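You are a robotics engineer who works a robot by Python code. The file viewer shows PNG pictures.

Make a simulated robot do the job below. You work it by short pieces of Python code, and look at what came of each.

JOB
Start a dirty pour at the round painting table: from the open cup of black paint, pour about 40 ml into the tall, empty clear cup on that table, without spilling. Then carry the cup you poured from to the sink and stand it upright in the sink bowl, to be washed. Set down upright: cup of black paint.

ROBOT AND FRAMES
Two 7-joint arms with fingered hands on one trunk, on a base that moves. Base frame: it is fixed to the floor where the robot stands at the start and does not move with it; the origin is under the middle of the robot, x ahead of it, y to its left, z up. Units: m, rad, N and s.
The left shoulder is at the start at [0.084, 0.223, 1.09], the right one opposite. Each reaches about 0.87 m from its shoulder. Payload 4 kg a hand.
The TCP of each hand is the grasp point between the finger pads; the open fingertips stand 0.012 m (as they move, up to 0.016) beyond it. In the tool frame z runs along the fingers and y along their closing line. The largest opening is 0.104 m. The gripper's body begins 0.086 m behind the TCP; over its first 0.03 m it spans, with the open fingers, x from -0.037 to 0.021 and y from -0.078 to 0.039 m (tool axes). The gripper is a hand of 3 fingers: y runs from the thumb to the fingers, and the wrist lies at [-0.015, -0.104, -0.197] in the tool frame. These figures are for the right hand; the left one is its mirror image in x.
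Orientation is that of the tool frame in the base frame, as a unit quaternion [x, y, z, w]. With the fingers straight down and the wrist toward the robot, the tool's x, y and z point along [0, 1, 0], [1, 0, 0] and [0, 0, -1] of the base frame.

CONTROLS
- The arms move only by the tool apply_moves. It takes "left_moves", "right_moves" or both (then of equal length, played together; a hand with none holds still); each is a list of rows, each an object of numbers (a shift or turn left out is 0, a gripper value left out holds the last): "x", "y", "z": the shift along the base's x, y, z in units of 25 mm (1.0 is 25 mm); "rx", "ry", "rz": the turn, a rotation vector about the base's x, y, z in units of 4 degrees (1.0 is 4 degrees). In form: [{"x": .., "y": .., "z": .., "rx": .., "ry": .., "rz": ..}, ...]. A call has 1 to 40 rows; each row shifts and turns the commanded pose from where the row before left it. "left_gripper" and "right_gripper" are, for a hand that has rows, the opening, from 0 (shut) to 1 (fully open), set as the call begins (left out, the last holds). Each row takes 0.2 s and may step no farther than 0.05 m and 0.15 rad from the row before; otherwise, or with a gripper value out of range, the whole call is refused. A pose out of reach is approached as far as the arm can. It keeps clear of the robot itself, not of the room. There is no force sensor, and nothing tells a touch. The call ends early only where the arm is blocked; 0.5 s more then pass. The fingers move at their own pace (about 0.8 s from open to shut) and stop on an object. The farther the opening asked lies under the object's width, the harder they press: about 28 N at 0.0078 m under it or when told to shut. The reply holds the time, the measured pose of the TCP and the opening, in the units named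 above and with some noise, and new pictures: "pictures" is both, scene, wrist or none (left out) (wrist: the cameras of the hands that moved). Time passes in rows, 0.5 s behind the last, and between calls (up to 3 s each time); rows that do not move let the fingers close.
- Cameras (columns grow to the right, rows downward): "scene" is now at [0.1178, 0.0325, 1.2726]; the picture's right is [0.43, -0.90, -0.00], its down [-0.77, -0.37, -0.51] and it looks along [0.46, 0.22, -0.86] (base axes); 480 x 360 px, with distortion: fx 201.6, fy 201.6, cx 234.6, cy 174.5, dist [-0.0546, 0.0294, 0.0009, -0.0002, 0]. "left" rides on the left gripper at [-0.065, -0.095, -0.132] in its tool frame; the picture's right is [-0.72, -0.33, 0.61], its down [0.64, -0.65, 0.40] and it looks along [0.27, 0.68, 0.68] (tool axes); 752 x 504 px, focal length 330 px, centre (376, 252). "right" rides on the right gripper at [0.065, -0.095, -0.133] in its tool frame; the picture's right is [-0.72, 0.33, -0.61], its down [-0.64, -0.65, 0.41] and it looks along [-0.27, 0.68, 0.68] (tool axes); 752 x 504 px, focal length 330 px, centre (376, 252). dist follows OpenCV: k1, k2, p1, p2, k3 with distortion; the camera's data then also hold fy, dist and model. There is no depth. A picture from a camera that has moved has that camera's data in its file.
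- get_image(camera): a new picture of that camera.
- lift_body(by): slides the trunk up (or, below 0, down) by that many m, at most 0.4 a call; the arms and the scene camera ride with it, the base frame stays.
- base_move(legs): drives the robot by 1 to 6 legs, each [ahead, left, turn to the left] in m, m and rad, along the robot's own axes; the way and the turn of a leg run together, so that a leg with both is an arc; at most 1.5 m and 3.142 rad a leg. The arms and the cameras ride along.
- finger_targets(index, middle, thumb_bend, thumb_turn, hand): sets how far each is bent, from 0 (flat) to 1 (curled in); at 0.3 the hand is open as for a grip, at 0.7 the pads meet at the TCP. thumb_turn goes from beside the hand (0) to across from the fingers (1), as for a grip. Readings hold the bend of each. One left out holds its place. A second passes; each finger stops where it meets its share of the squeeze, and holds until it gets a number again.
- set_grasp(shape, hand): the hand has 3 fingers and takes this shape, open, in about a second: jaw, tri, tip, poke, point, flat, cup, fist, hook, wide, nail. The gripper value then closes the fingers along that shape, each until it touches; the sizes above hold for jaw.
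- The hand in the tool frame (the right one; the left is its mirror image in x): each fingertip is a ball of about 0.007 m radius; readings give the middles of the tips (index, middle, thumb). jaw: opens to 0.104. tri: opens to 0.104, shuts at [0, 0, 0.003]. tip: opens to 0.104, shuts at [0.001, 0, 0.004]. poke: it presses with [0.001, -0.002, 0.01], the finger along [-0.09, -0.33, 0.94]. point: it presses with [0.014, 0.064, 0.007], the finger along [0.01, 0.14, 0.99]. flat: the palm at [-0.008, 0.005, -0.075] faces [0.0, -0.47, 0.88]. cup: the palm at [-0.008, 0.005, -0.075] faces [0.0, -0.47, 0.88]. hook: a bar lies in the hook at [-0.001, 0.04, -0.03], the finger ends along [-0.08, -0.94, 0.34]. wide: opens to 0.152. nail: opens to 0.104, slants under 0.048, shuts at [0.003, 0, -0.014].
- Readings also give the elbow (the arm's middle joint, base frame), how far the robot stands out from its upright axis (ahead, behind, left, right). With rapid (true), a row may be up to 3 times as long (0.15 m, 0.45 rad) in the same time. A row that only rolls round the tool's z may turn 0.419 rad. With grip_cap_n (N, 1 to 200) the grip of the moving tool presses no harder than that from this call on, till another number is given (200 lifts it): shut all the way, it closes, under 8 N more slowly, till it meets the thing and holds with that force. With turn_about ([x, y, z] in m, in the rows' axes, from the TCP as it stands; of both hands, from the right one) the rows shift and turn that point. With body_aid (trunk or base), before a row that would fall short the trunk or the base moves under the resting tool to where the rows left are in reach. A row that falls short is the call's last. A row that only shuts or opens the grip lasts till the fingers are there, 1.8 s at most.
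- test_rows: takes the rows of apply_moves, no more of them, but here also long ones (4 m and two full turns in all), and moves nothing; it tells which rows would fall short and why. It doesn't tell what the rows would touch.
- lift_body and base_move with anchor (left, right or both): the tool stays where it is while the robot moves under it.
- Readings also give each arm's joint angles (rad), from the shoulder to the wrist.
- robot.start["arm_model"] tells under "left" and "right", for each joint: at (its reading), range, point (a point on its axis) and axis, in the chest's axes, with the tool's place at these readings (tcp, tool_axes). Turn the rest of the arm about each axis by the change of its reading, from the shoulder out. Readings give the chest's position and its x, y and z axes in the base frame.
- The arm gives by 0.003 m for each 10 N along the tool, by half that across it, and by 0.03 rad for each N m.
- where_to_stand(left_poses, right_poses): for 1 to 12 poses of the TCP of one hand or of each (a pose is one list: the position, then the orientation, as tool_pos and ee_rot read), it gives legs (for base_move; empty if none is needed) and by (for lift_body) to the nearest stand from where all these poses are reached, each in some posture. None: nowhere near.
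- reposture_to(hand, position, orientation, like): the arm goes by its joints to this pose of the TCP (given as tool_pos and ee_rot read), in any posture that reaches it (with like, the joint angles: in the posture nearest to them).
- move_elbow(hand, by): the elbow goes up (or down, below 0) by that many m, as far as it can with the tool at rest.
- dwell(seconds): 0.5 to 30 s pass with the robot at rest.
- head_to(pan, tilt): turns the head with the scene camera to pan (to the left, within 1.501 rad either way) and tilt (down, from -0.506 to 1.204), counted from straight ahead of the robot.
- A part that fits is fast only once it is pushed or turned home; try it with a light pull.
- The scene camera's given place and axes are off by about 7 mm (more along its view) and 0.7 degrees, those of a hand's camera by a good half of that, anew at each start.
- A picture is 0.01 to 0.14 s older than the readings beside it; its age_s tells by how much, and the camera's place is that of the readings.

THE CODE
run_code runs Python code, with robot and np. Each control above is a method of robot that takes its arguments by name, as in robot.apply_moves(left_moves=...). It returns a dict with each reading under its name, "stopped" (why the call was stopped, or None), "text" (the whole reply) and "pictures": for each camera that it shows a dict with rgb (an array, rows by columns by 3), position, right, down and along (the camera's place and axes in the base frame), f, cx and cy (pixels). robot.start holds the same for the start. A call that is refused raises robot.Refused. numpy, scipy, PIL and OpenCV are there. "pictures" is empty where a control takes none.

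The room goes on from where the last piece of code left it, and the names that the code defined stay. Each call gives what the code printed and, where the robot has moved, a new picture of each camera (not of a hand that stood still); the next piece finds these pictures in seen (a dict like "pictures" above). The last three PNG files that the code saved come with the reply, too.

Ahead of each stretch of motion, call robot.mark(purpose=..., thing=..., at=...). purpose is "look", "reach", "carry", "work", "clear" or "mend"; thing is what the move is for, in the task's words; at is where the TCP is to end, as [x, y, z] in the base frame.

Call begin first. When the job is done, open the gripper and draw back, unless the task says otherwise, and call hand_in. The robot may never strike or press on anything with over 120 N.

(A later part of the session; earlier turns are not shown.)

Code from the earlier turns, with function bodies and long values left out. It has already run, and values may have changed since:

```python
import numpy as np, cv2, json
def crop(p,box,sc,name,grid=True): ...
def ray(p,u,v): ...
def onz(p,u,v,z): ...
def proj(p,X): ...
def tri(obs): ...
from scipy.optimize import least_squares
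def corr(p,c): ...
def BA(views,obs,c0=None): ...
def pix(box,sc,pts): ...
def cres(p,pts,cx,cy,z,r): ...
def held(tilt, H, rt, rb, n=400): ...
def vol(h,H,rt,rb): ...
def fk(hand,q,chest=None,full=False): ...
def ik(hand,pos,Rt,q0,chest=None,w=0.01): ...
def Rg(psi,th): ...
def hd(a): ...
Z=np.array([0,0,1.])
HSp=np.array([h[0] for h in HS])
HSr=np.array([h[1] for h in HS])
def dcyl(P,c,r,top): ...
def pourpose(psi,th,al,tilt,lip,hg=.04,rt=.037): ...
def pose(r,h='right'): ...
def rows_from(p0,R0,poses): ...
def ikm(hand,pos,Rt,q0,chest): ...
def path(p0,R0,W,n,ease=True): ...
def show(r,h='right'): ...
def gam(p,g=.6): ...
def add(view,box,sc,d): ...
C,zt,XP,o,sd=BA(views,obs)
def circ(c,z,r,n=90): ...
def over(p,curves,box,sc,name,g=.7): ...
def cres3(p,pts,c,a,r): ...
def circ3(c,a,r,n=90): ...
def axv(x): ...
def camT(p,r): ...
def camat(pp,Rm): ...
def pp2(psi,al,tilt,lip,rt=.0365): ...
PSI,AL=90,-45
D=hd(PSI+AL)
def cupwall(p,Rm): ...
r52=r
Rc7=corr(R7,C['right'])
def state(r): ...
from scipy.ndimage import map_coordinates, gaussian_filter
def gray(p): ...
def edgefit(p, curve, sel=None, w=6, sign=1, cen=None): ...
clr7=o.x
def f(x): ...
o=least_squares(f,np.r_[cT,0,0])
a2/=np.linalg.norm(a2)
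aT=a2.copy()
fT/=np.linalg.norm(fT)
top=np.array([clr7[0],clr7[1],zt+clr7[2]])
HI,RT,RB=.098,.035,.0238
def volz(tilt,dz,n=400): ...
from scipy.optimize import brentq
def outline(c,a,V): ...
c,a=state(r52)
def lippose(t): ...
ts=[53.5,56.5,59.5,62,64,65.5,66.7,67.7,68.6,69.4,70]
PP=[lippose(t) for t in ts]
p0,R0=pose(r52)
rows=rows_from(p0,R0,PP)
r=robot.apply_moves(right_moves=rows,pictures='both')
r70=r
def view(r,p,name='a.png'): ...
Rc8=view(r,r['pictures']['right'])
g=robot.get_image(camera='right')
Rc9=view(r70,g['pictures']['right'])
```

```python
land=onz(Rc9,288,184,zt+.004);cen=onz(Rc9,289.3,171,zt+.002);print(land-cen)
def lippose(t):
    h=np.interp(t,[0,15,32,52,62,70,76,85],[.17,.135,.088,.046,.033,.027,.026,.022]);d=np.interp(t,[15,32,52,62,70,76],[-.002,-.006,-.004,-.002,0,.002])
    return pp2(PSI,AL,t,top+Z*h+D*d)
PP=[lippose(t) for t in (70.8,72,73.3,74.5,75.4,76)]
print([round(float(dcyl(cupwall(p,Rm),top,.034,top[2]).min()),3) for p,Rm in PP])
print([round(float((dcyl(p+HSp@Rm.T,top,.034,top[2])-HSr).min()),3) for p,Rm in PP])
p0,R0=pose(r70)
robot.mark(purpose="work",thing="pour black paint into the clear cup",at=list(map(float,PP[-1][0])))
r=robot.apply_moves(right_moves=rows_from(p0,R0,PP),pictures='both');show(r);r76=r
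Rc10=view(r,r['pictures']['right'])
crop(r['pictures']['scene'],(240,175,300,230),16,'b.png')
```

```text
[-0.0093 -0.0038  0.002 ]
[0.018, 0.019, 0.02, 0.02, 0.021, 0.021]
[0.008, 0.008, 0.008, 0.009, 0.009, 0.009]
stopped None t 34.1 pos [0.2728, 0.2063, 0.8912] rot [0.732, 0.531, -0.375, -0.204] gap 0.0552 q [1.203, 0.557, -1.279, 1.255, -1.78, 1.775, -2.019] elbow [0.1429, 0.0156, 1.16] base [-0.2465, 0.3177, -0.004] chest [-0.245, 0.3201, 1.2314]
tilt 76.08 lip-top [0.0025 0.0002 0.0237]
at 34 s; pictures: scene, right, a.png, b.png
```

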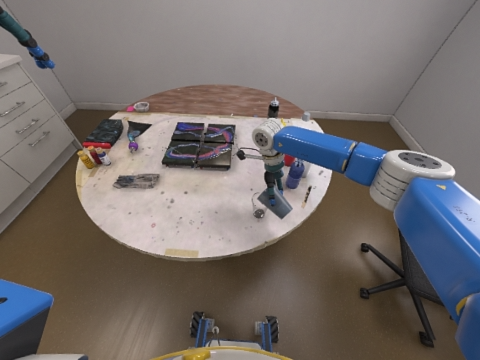

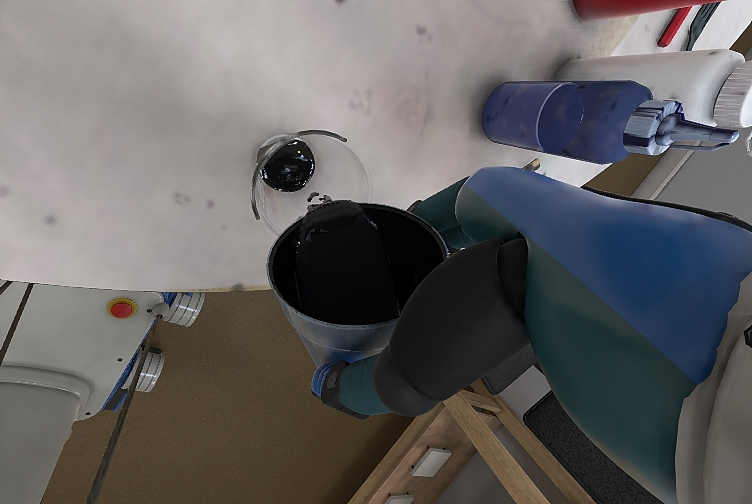

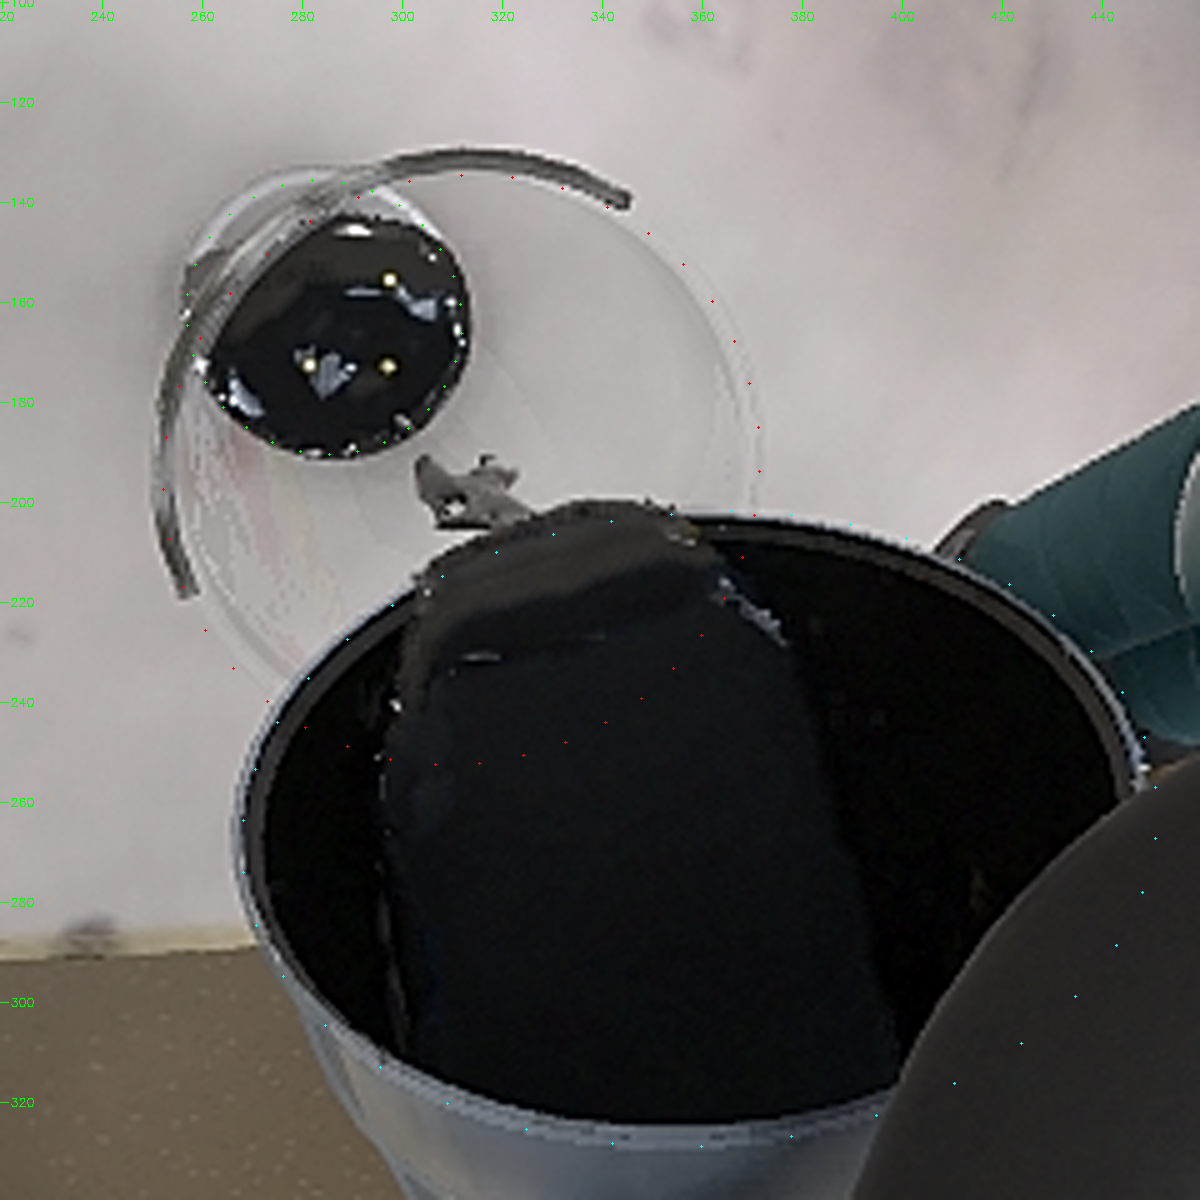

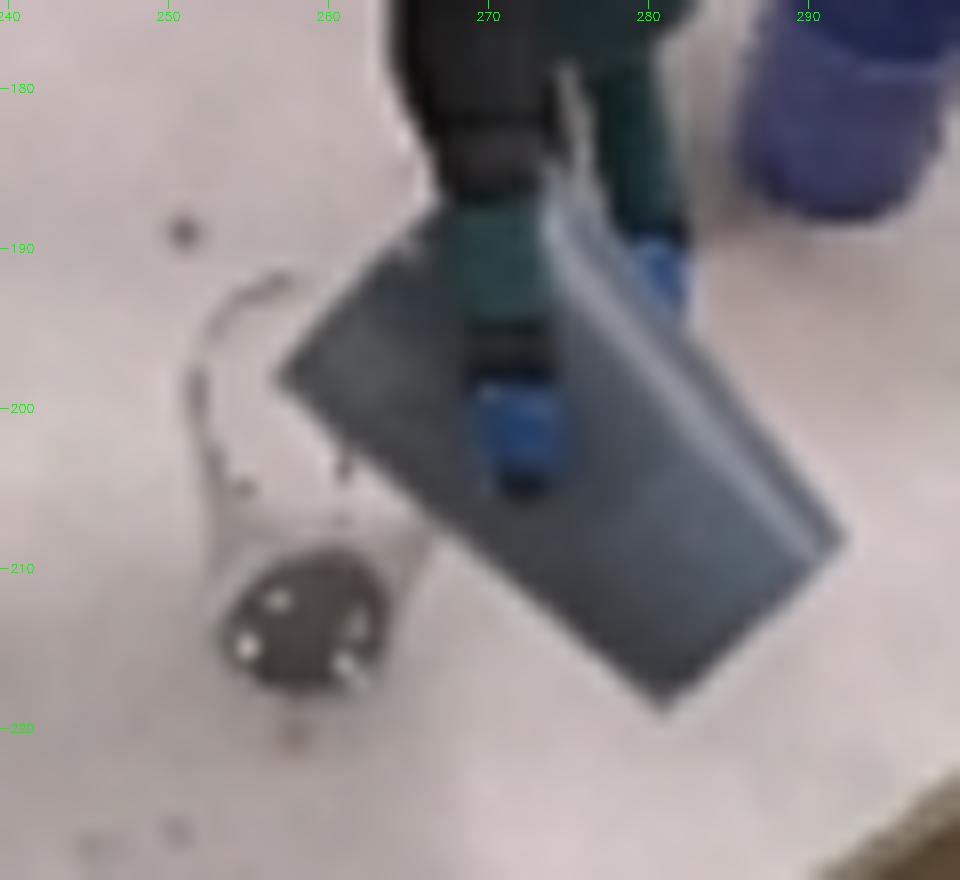

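```python
def ridge(p,c,r,z,angs,w=5):
    g=gaussian_filter(gray(p),.8);out=[]
    for t in np.radians(angs):
        ss=np.arange(-.003,.0031,.00005);X=np.c_[c[0]+(r+ss)*np.cos(t),c[1]+(r+ss)*np.sin(t),np.full(len(ss),z)];uv=proj(p,X)
        pr=map_coordinates(g,[uv[:,1],uv[:,0]],order=3);out.append(tuple(uv[pr.argmin()]))
    return out
def ang(p,u,v,z,c=None):
    X=onz(p,u,v,z);c=top if c is None else c;return np.degrees(np.arctan2(X[1]-c[1],X[0]-c[0]))
print([round(ang(Rc10,u,v,top[2])) for u,v in ((343,139),(305,131),(254,175),(256,215))],[round(ang(Rc10,u,v,zt+.005)) for u,v in ((305,145),(313,165),(300,187),(285,191),(265,180))])
def regrim(p):
    A=np.r_[np.arange(-10,24,3),np.arange(96,132,3)]
    pts=ridge(p,top,.033,top[2],A)
    o=least_squares(lambda x:cres(p,pts,x[0],x[1],top[2],.033),top[:2],loss='soft_l1',f_scale=.0003);return o.x,o.fun.std(),pts
def radial(p,c,z,angs,r0=.017,r1=.034,sign=1):
    g=gaussian_filter(gray(p),.5);out=[]
    for t in np.radians(angs):
        ss=np.arange(r0,r1,.00005);X=np.c_[c[0]+ss*np.cos(t),c[1]+ss*np.sin(t),np.full(len(ss),z)];uv=proj(p,X)
        pr=map_coordinates(g,[uv[:,1],uv[:,0]],order=3);out.append(tuple(uv[(np.gradient(pr)*sign).argmax()]))
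    return out
for nm,p in (('8',Rc8),('9',Rc9),('10',Rc10)):
    c,e,pts=regrim(p);print(nm,c,e)
c8=regrim(Rc8)[0]
for sg,r0,r1 in ((1,.017,.0215),(-1,.0195,.025)):
    pts=radial(Rc8,c8,zt+.002,np.r_[np.arange(-210,20,8)],r0,r1,sg)
    o=least_squares(lambda x:cres(Rc8,pts,x[0],x[1],zt+.002,x[2]),[*c8,.02],loss='soft_l1',f_scale=.0003);print('ring',sg,o.x,o.x[:2]-c8,o.fun.std())
g=robot.get_image(camera='right');Rc11=view(r76,g['pictures']['right'])
S11=robot.get_image(camera='scene')['pictures']['scene'];crop(S11,(240,175,300,230),16,'b.png')
```

```text
[8, 42, 100, 137] [-12, -58, -117, -151, 158]
8 [0.305  0.2425] 0.0012514931203611872
9 [0.3045 0.2426] 0.001124915736273588
10 [0.304  0.2431] 0.0014470283375304484
ring 1 [0.3051 0.2423 0.0196] [ 0.0001 -0.0002] 8.688644136999406e-05
ring -1 [0.305  0.2423 0.0212] [-0.     -0.0002] 9.135983523498863e-05
tilt 76.08 lip-top [0.0025 0.0002 0.0237]
at 38 s; pictures: a.png, b.png
```

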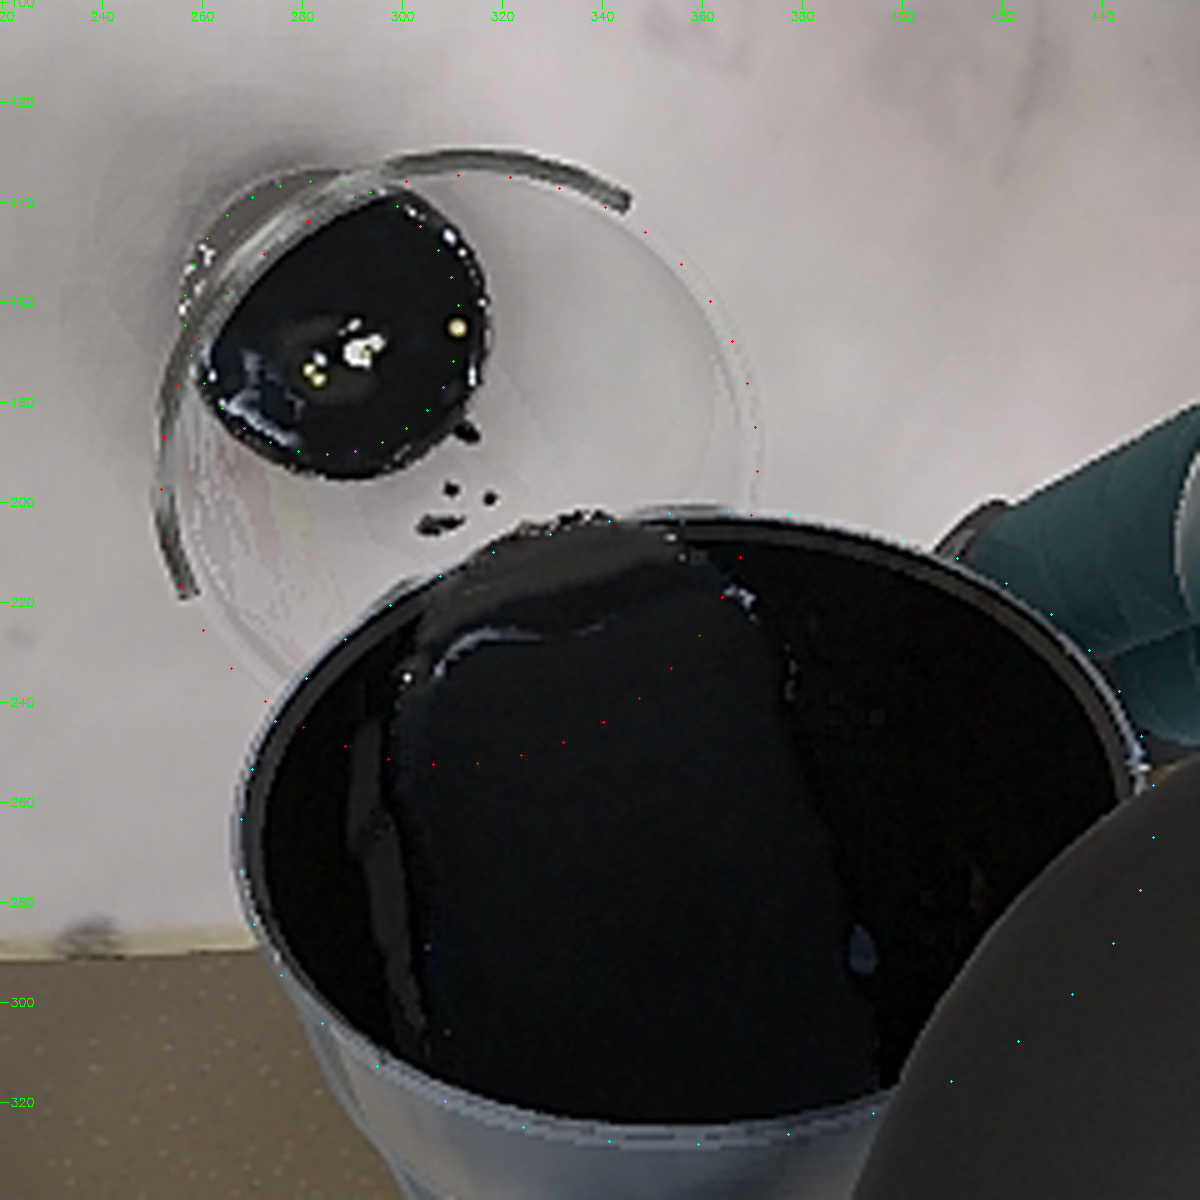

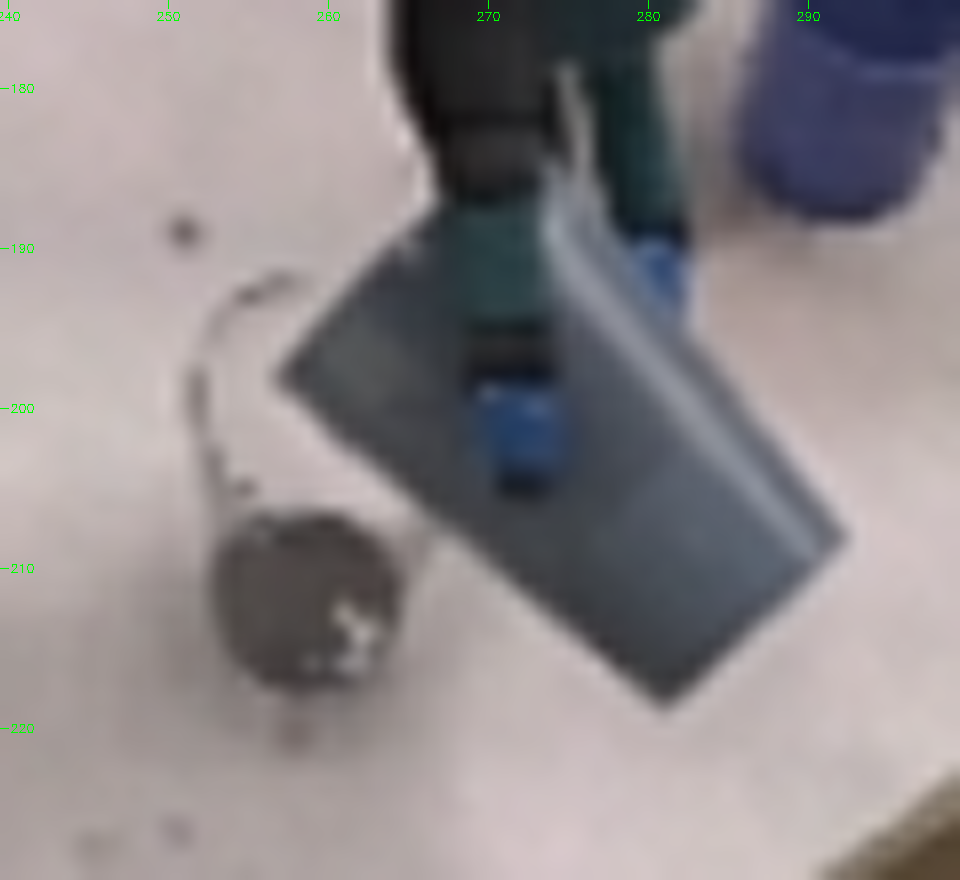

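```python
def regrim(p):
    A=np.r_[np.arange(11,40,2),np.arange(102,135,2)]
    pts=ridge(p,top,.0328,top[2],A)
    o=least_squares(lambda x:cres(p,pts,x[0],x[1],top[2],.0328),top[:2],loss='soft_l1',f_scale=.0003);return o.x,o.fun.std(),pts
c8,e,_=regrim(Rc8);off=np.array([.30505,.2423])-c8;print(c8,e,off)
def rin(h,r0=.0205): return r0+(h-.002)*(.0306-r0)/.094
def Vof(h,r0=.0205): return vol(h-.002,.094,.0306,r0)
def level(p,name=None):
    c=regrim(p)[0]+off;g=gaussian_filter(gray(p),.6);pts=[]
    for t in np.radians(np.arange(-205,-5,5)):
        ss=np.arange(.016,.045,.0001);X=np.c_[c[0]+ss*np.cos(t),c[1]+ss*np.sin(t),np.full(len(ss),zt+.012)];uv=proj(p,X)
        pr=map_coordinates(g,[uv[:,1],uv[:,0]],order=1);bright=pr>95
        k=next((i for i in range(len(ss)-28) if bright[i:i+28].all() and i>0),None)
        if k: pts.append(tuple(uv[k]))
    o=least_squares(lambda x:cres(p,pts,*c,zt+x[0],rin(x[0])),[.015],loss='cauchy',f_scale=.0004)
    o2=least_squares(lambda x:cres(p,pts,*c,zt+x[0],x[1]),[o.x[0],rin(o.x[0])],loss='cauchy',f_scale=.0004)
    h=o.x[0]
    if name: over(p,[(circ(c,zt+h,rin(h),40),(255,0,0)),(circ(c,zt+.002,.0205,40),(0,255,0)),(circ(c,top[2],.0328,60),(255,255,0))],(235,110,385,240),8,name,.8)
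    return h,Vof(h),o2.x,len(pts)
def slevel(p,name=None):
    pc=corr(p,C['scene']);g=gaussian_filter(gray(p),.3)
    col=np.arange(200,224,.05);pr=np.mean([map_coordinates(g,[col,np.full(len(col),u)-(col-212)*.08],order=3) for u in (257.8,258.5,259.2)],0)
    lo=np.percentile(pr[(col>208)&(col<216)],30);hi=pr[(col>200)&(col<203)].mean();th=(lo+hi)/2;k=np.where(pr<th)[0];k=k[col[k]<219]
    ln=col[k[-1]]-col[k[0]];hs=np.arange(.002,.05,.0005)
    L=[proj(pc,circ(top,zt+.002,.0205))[:,1].max()-proj(pc,circ(top,zt+h,rin(h)))[:,1].min() for h in hs]
    h=np.interp(ln,L,hs);return round(col[k[0]],2),round(col[k[-1]],2),round(h,4),round(Vof(h),1)
print(level(Rc10),level(Rc11),slevel(S11))
g=robot.get_image(camera='right');Rc12=corr(g['pictures']['right'],C['right']);print(level(Rc12,'a.png'))
S12=robot.get_image(camera='scene')['pictures']['scene'];crop(S12,(240,175,300,230),16,'b.png');print(slevel(S12))
```

```text
[0.3055 0.2428] 0.00027648123477450986 [-0.0005 -0.0005]
(np.float64(0.009270913994051985), np.float64(9.969929254874181), array([0.0072, 0.0219]), 40) (np.float64(0.017974355604986038), np.float64(22.905303492802815), array([0.0138, 0.0233]), 40) (np.float64(200.0), np.float64(218.7), np.float64(0.0495), np.float64(79.6))
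(np.float64(0.0219068695975107), np.float64(29.119728948829643), array([0.0187, 0.0236]), 40)
(np.float64(200.0), np.float64(218.65), np.float64(0.0495), np.float64(79.6))
at 43 s; pictures: a.png, b.png
```

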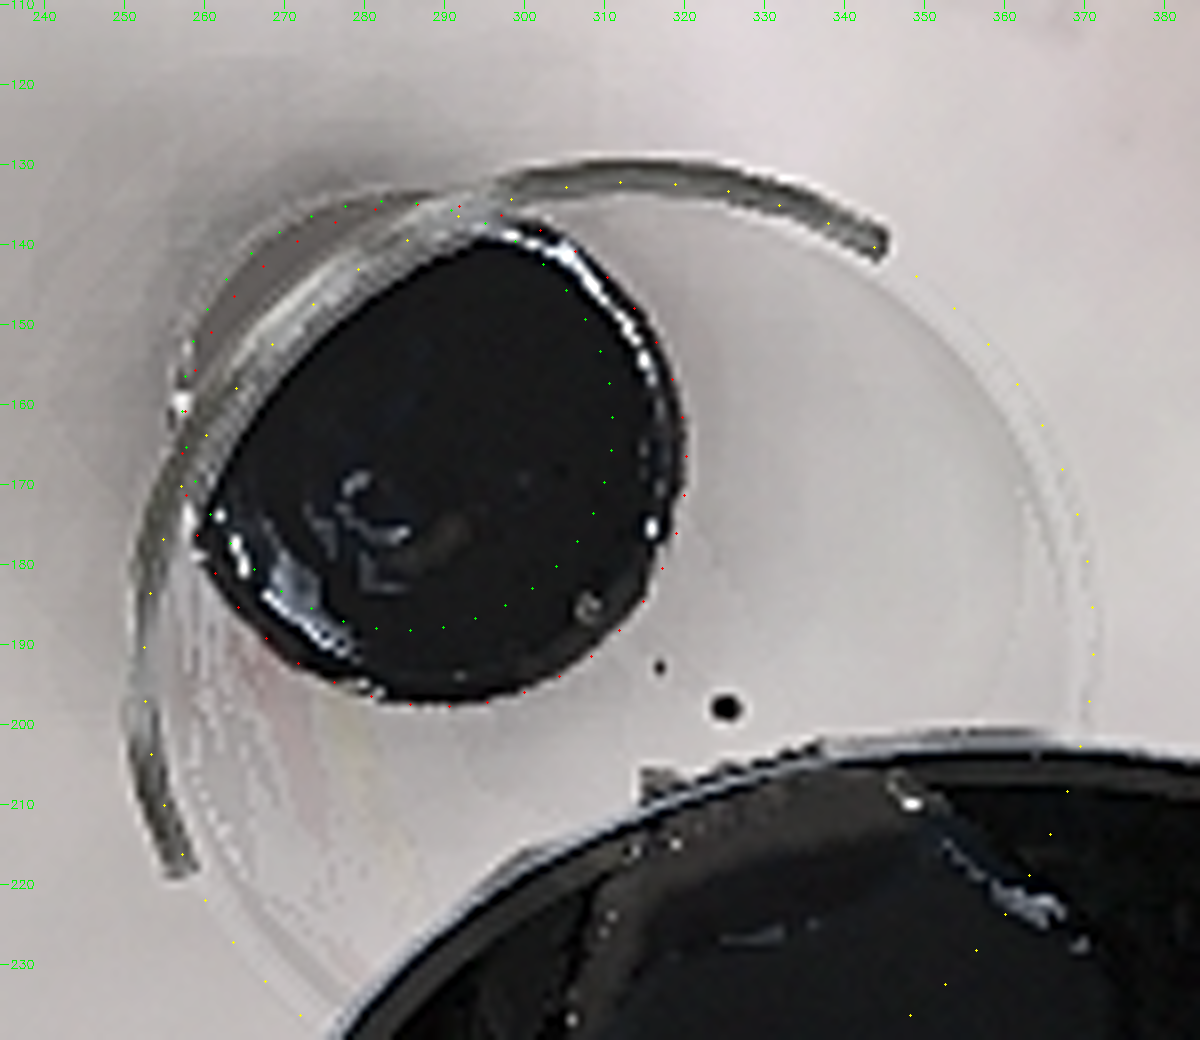

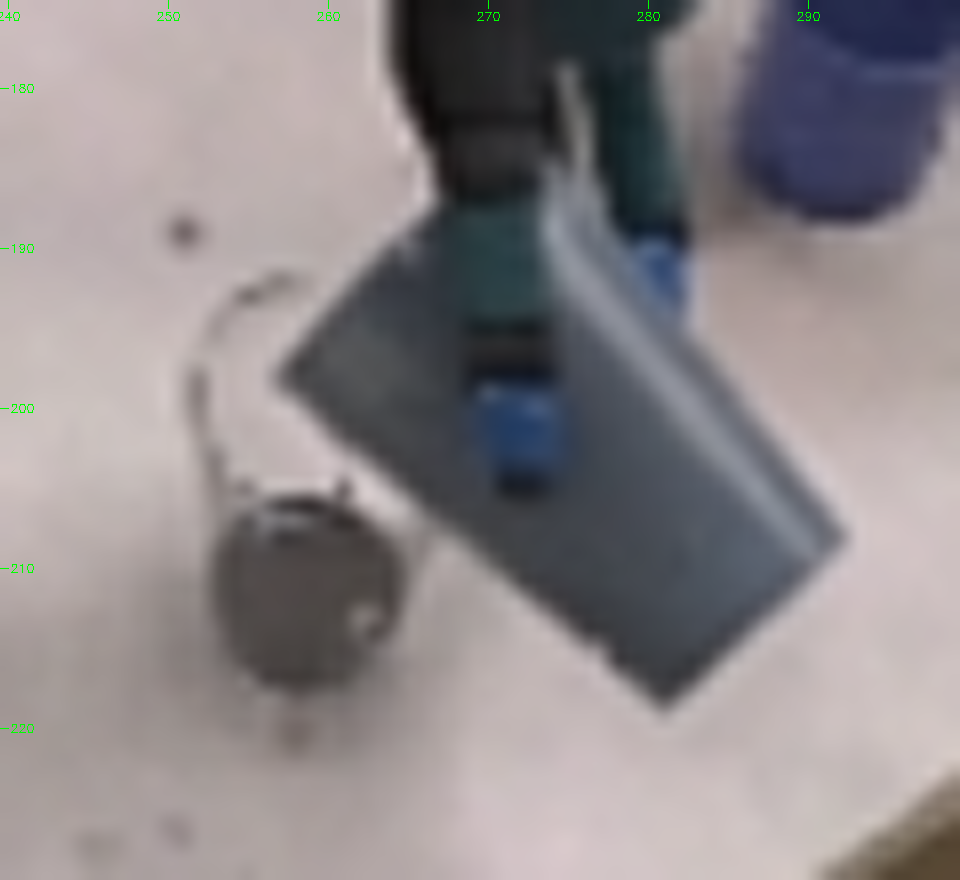

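```python
def slevel(p):
    pc=corr(p,C['scene']);g=gaussian_filter(gray(p),.3)
    col=np.arange(202,221,.05);pr=np.mean([map_coordinates(g,[col,np.full(len(col),u)],order=3) for u in (257.2,257.9,258.6)],0)
    d=np.gradient(pr);a=col[np.argmin(np.where(col<209.5,d,0))];b=col[np.argmax(np.where((col>216.5)&(col<219),d,0))]
    hs=np.arange(.002,.05,.0005)
    L=[proj(pc,circ(top,zt+.002,.0212))[:,1].max()-proj(pc,circ(top,zt+h,rin(h)+.001))[:,1].min() for h in hs]
    h=np.interp(b-a,L,hs);return round(a,2),round(b,2),round(h,4),round(Vof(h),1)
print(slevel(S11),slevel(S12))
PP=[lippose(t) for t in (76.8,77.7,78.5,79)]
p0,R0=pose(r76)
robot.mark(purpose="work",thing="pour black paint into the clear cup",at=list(map(float,PP[-1][0])))
r=robot.apply_moves(right_moves=rows_from(p0,R0,PP),pictures='both');show(r);r79=r;state(r)
Rc13=corr(r['pictures']['right'],C['right']);print(level(Rc13,'a.png'),slevel(r['pictures']['scene']))
crop(r['pictures']['scene'],(240,175,300,230),16,'b.png')
```

```text
(np.float64(206.6), np.float64(217.7), np.float64(0.0113), np.float64(12.8)) (np.float64(205.45), np.float64(217.7), np.float64(0.0183), np.float64(23.4))
stopped None t 44.7 pos [0.2719, 0.2078, 0.8954] rot [0.73, 0.52, -0.397, -0.199] gap 0.0552 q [1.255, 0.532, -1.349, 1.203, -1.716, 1.782, -2.026] elbow [0.1416, 0.0285, 1.169] base [-0.2465, 0.3177, -0.004] chest [-0.2451, 0.32, 1.2316]
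tilt 78.96 lip-top [0.0008 0.0009 0.0255]
(np.float64(0.023416724869329622), np.float64(31.568258671724944), array([0.0201, 0.0238]), 40) (np.float64(205.4), np.float64(217.65), np.float64(0.0183), np.float64(23.4))
at 45 s; pictures: scene, right, a.png, b.png
```

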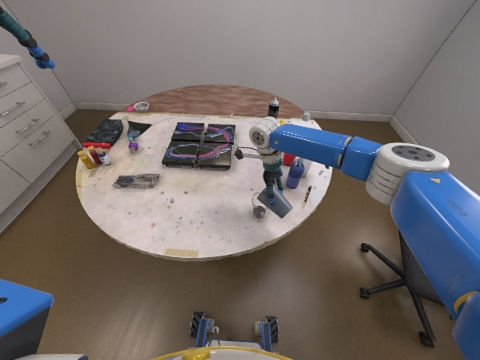

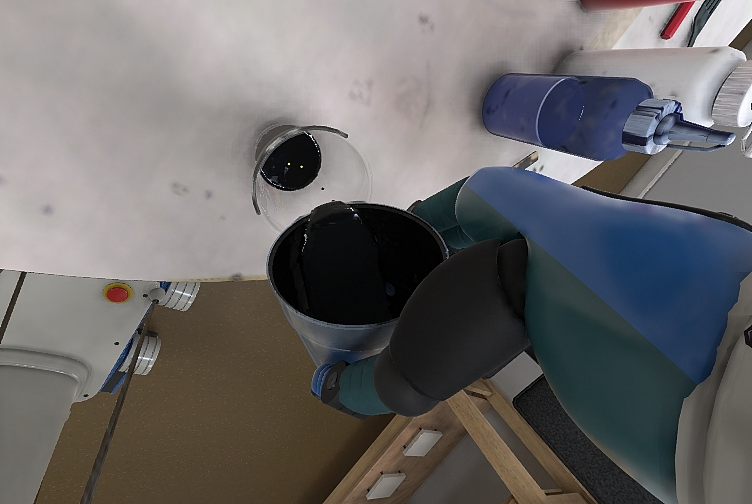

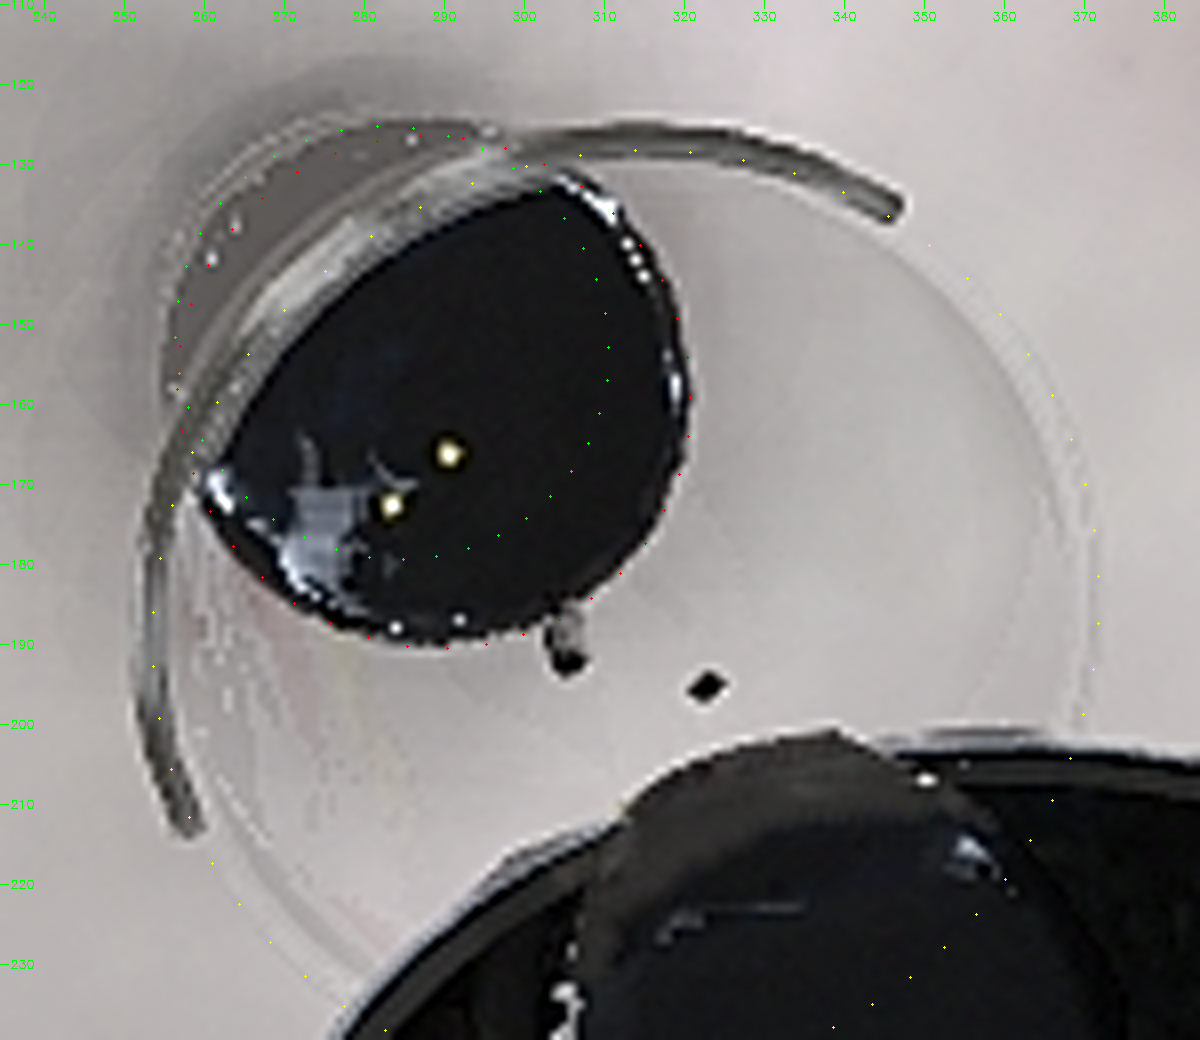

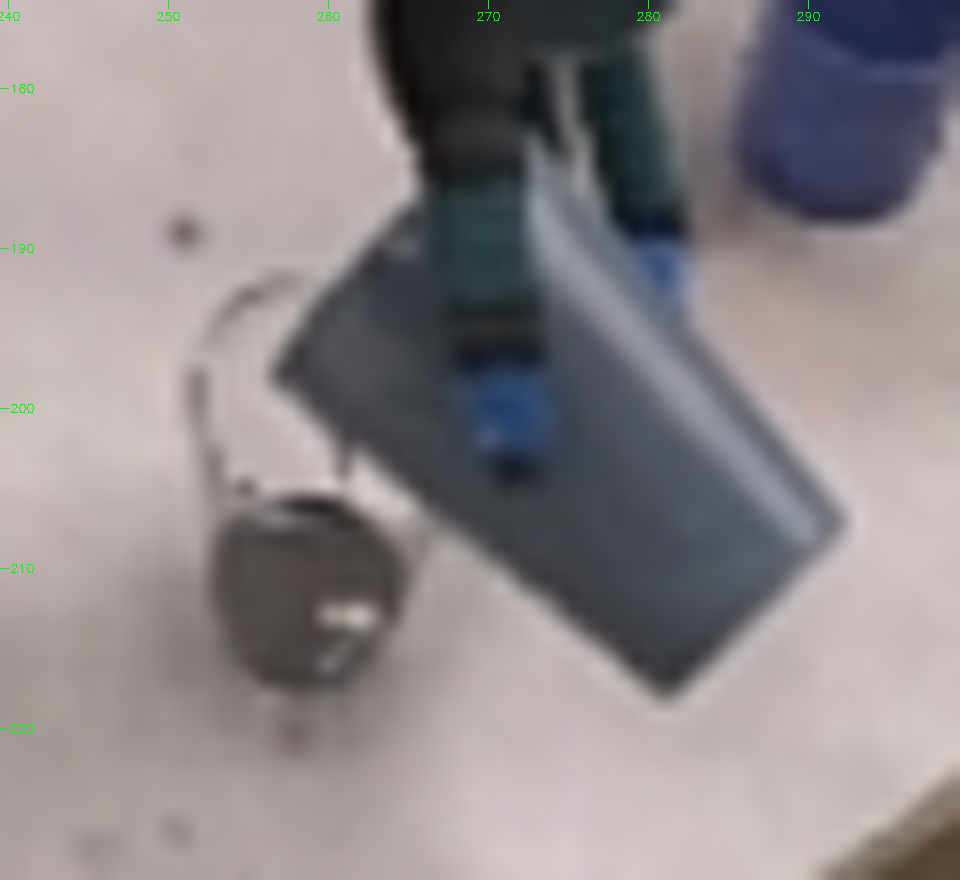

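```python
def meas():
    R=corr(robot.get_image(camera='right')['pictures']['right'],C['right']);S=robot.get_image(camera='scene')['pictures']['scene']
    l=level(R,'a.png');sl=slevel(S);crop(S,(240,175,300,230),16,'b.png')
    print('1p',round(l[0],4),round(l[1],1),'2p',l[2],round(Vof(l[2][0]),1),'scene',[float(x) for x in sl]);return R,S
Rc14,S14=meas()
```

```text
1p 0.0267 37.0 2p [0.0231 0.0243] 31.1 scene [204.55, 217.7, 0.0238, 32.2]
at 48 s; pictures: a.png, b.png
```

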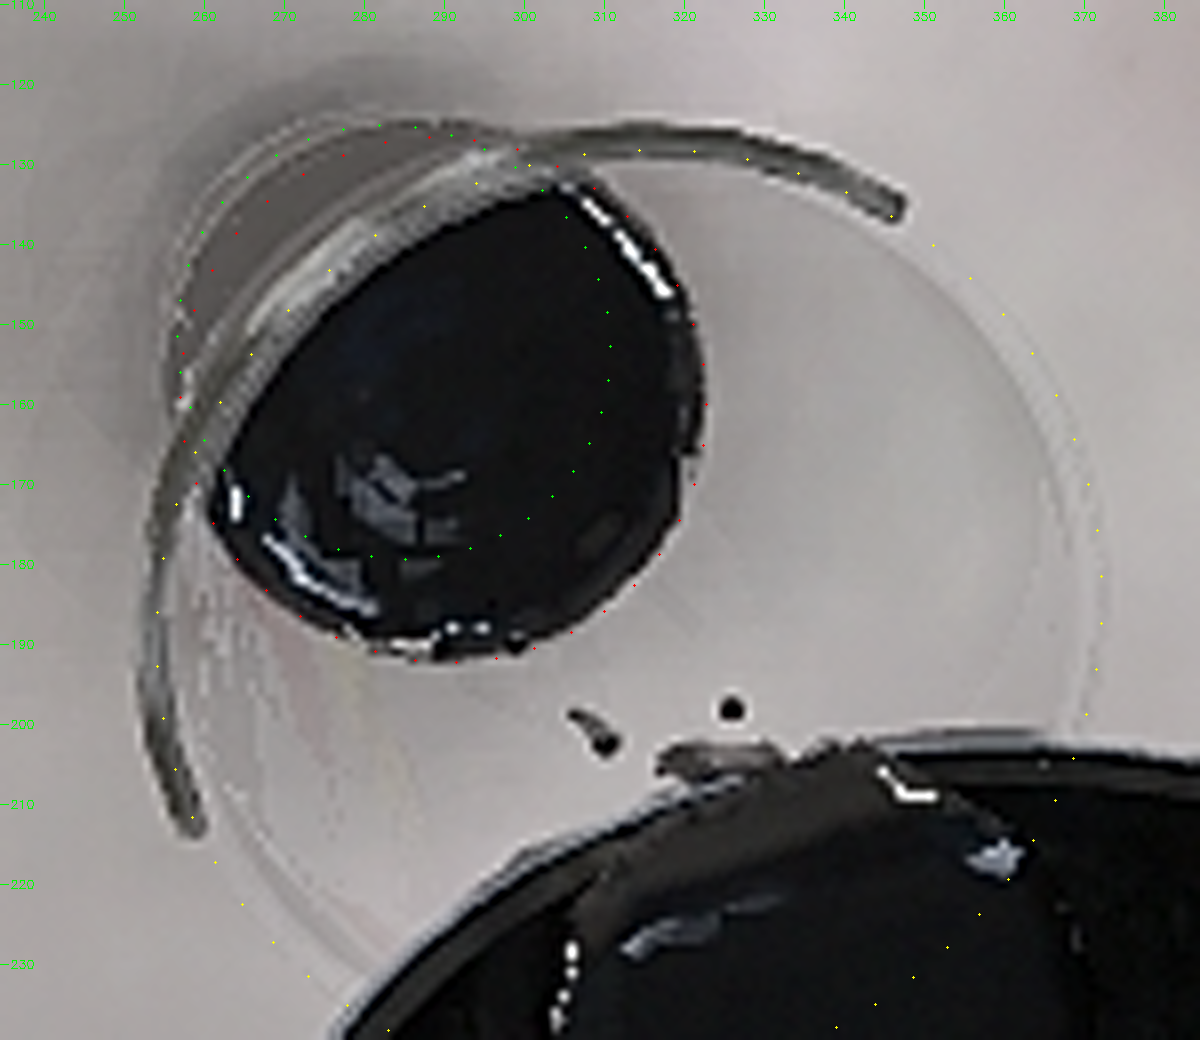

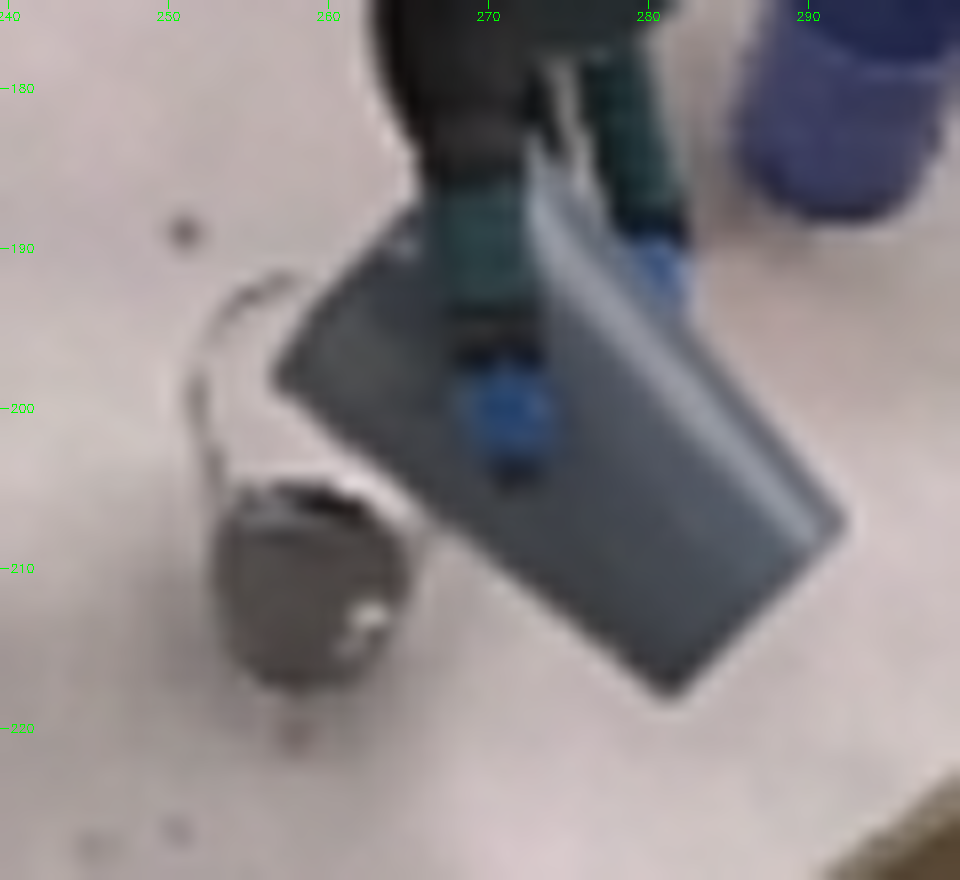

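```python
PP=[lippose(t) for t in (79.8,80.7,81.5)]
p0,R0=pose(r79)
robot.mark(purpose="work",thing="pour black paint into the clear cup",at=list(map(float,PP[-1][0])))
r=robot.apply_moves(right_moves=rows_from(p0,R0,PP));show(r);r81=r;state(r)
Rc15,S15=meas()
```

```text
stopped None t 49.2 pos [0.2731, 0.2086, 0.8958] rot [0.727, 0.509, -0.418, -0.195] gap 0.0552 q [1.267, 0.489, -1.365, 1.134, -1.709, 1.815, -2.049] elbow [0.1472, 0.0389, 1.1722] base [-0.2465, 0.3177, -0.004] chest [-0.245, 0.3204, 1.2316]
tilt 81.73 lip-top [0.0011 0.0008 0.0236]
1p 0.0274 38.2 2p [0.0241 0.0244] 32.7 scene [204.5, 217.65, 0.0238, 32.2]
at 50 s; pictures: scene, right, a.png, b.png
```

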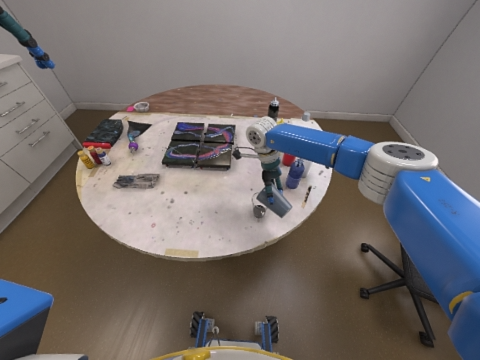

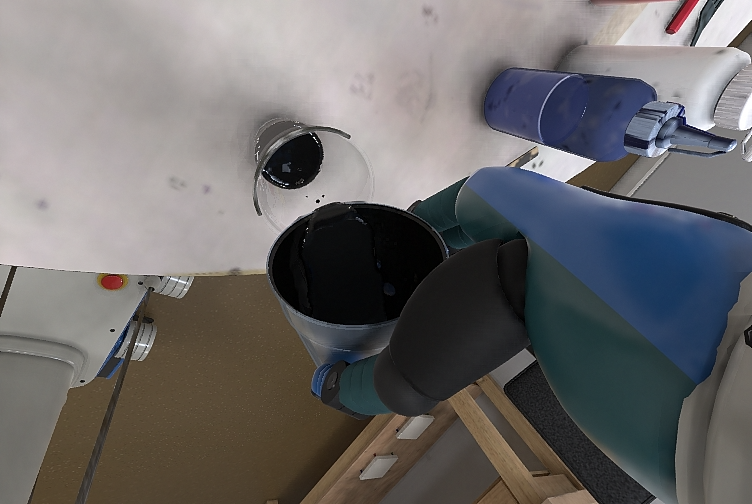

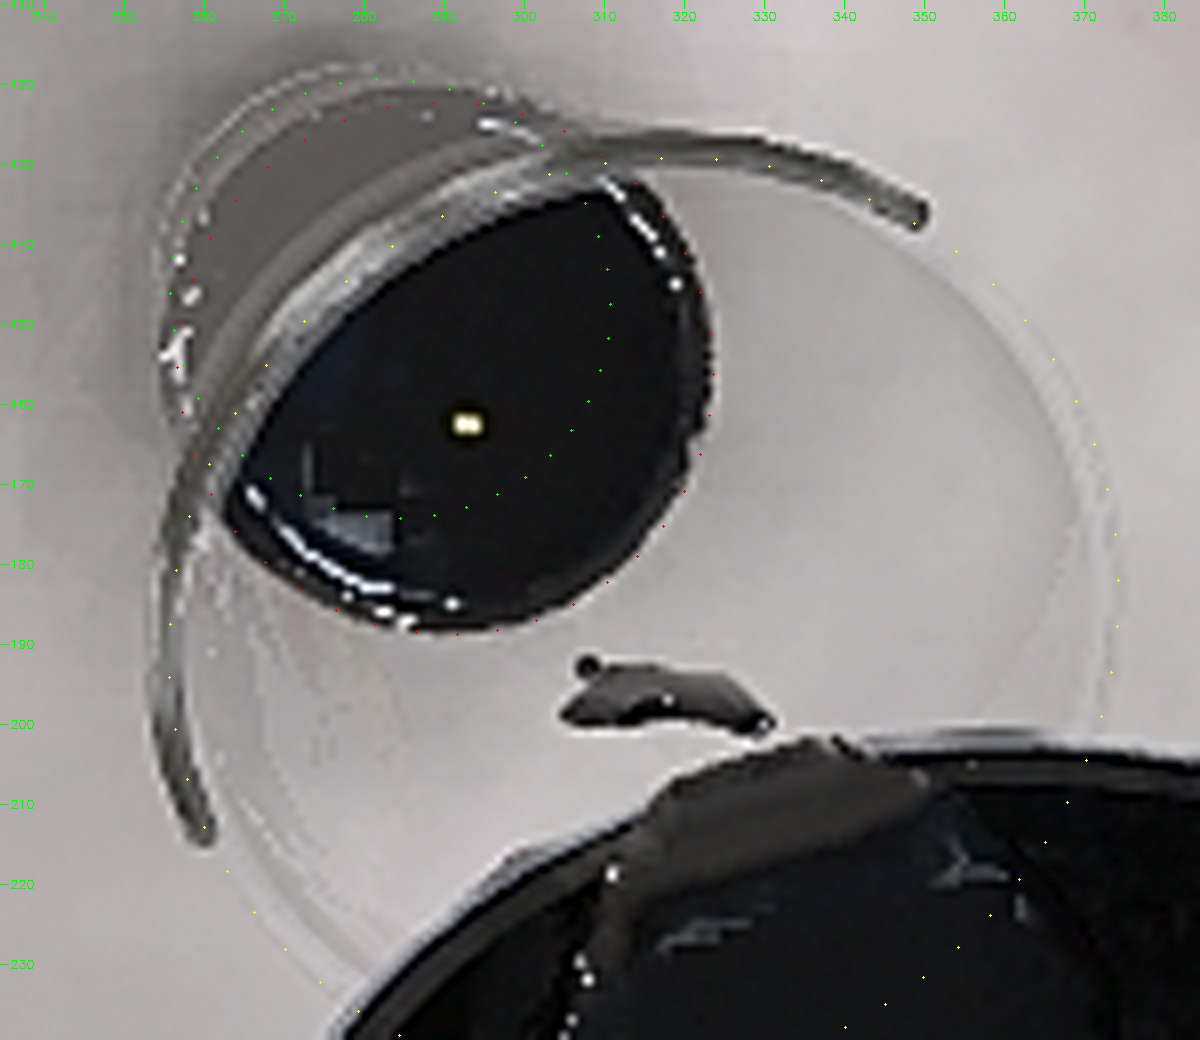

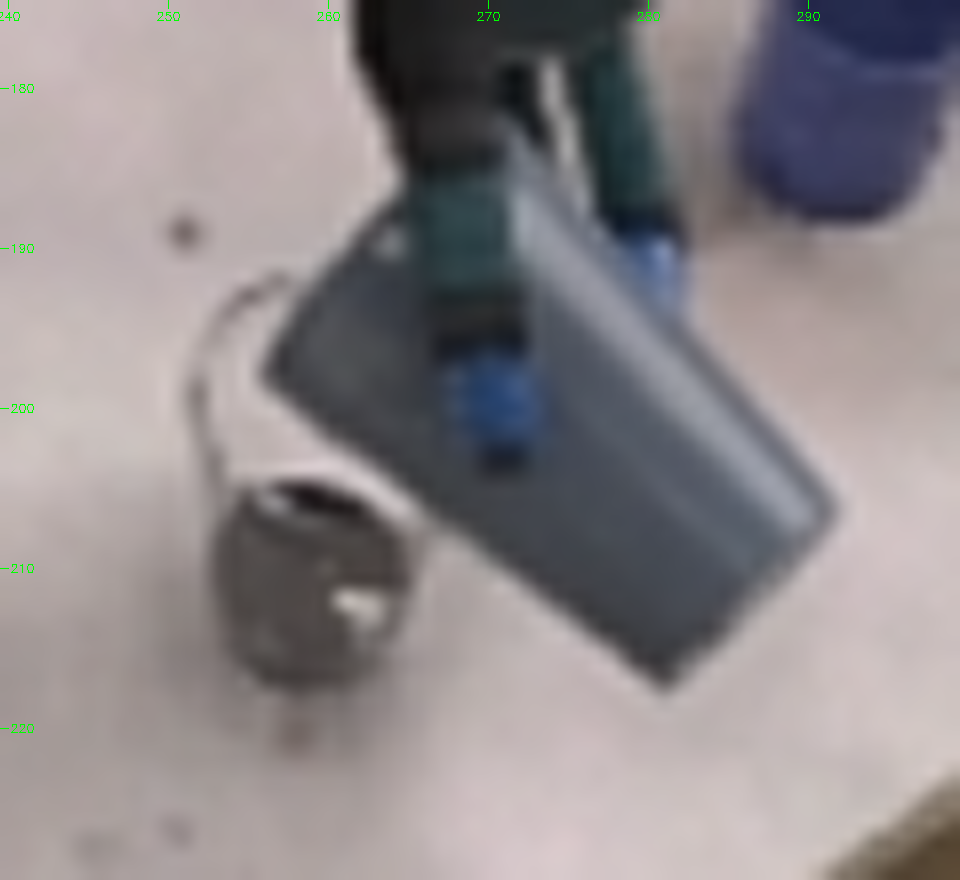

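```python
Rc16,S16=meas()
```

```text
1p 0.0306 43.6 2p [0.0273 0.0248] 37.9 scene [203.6, 217.65, 0.0292, 41.3]
at 53 s; pictures: a.png, b.png
```

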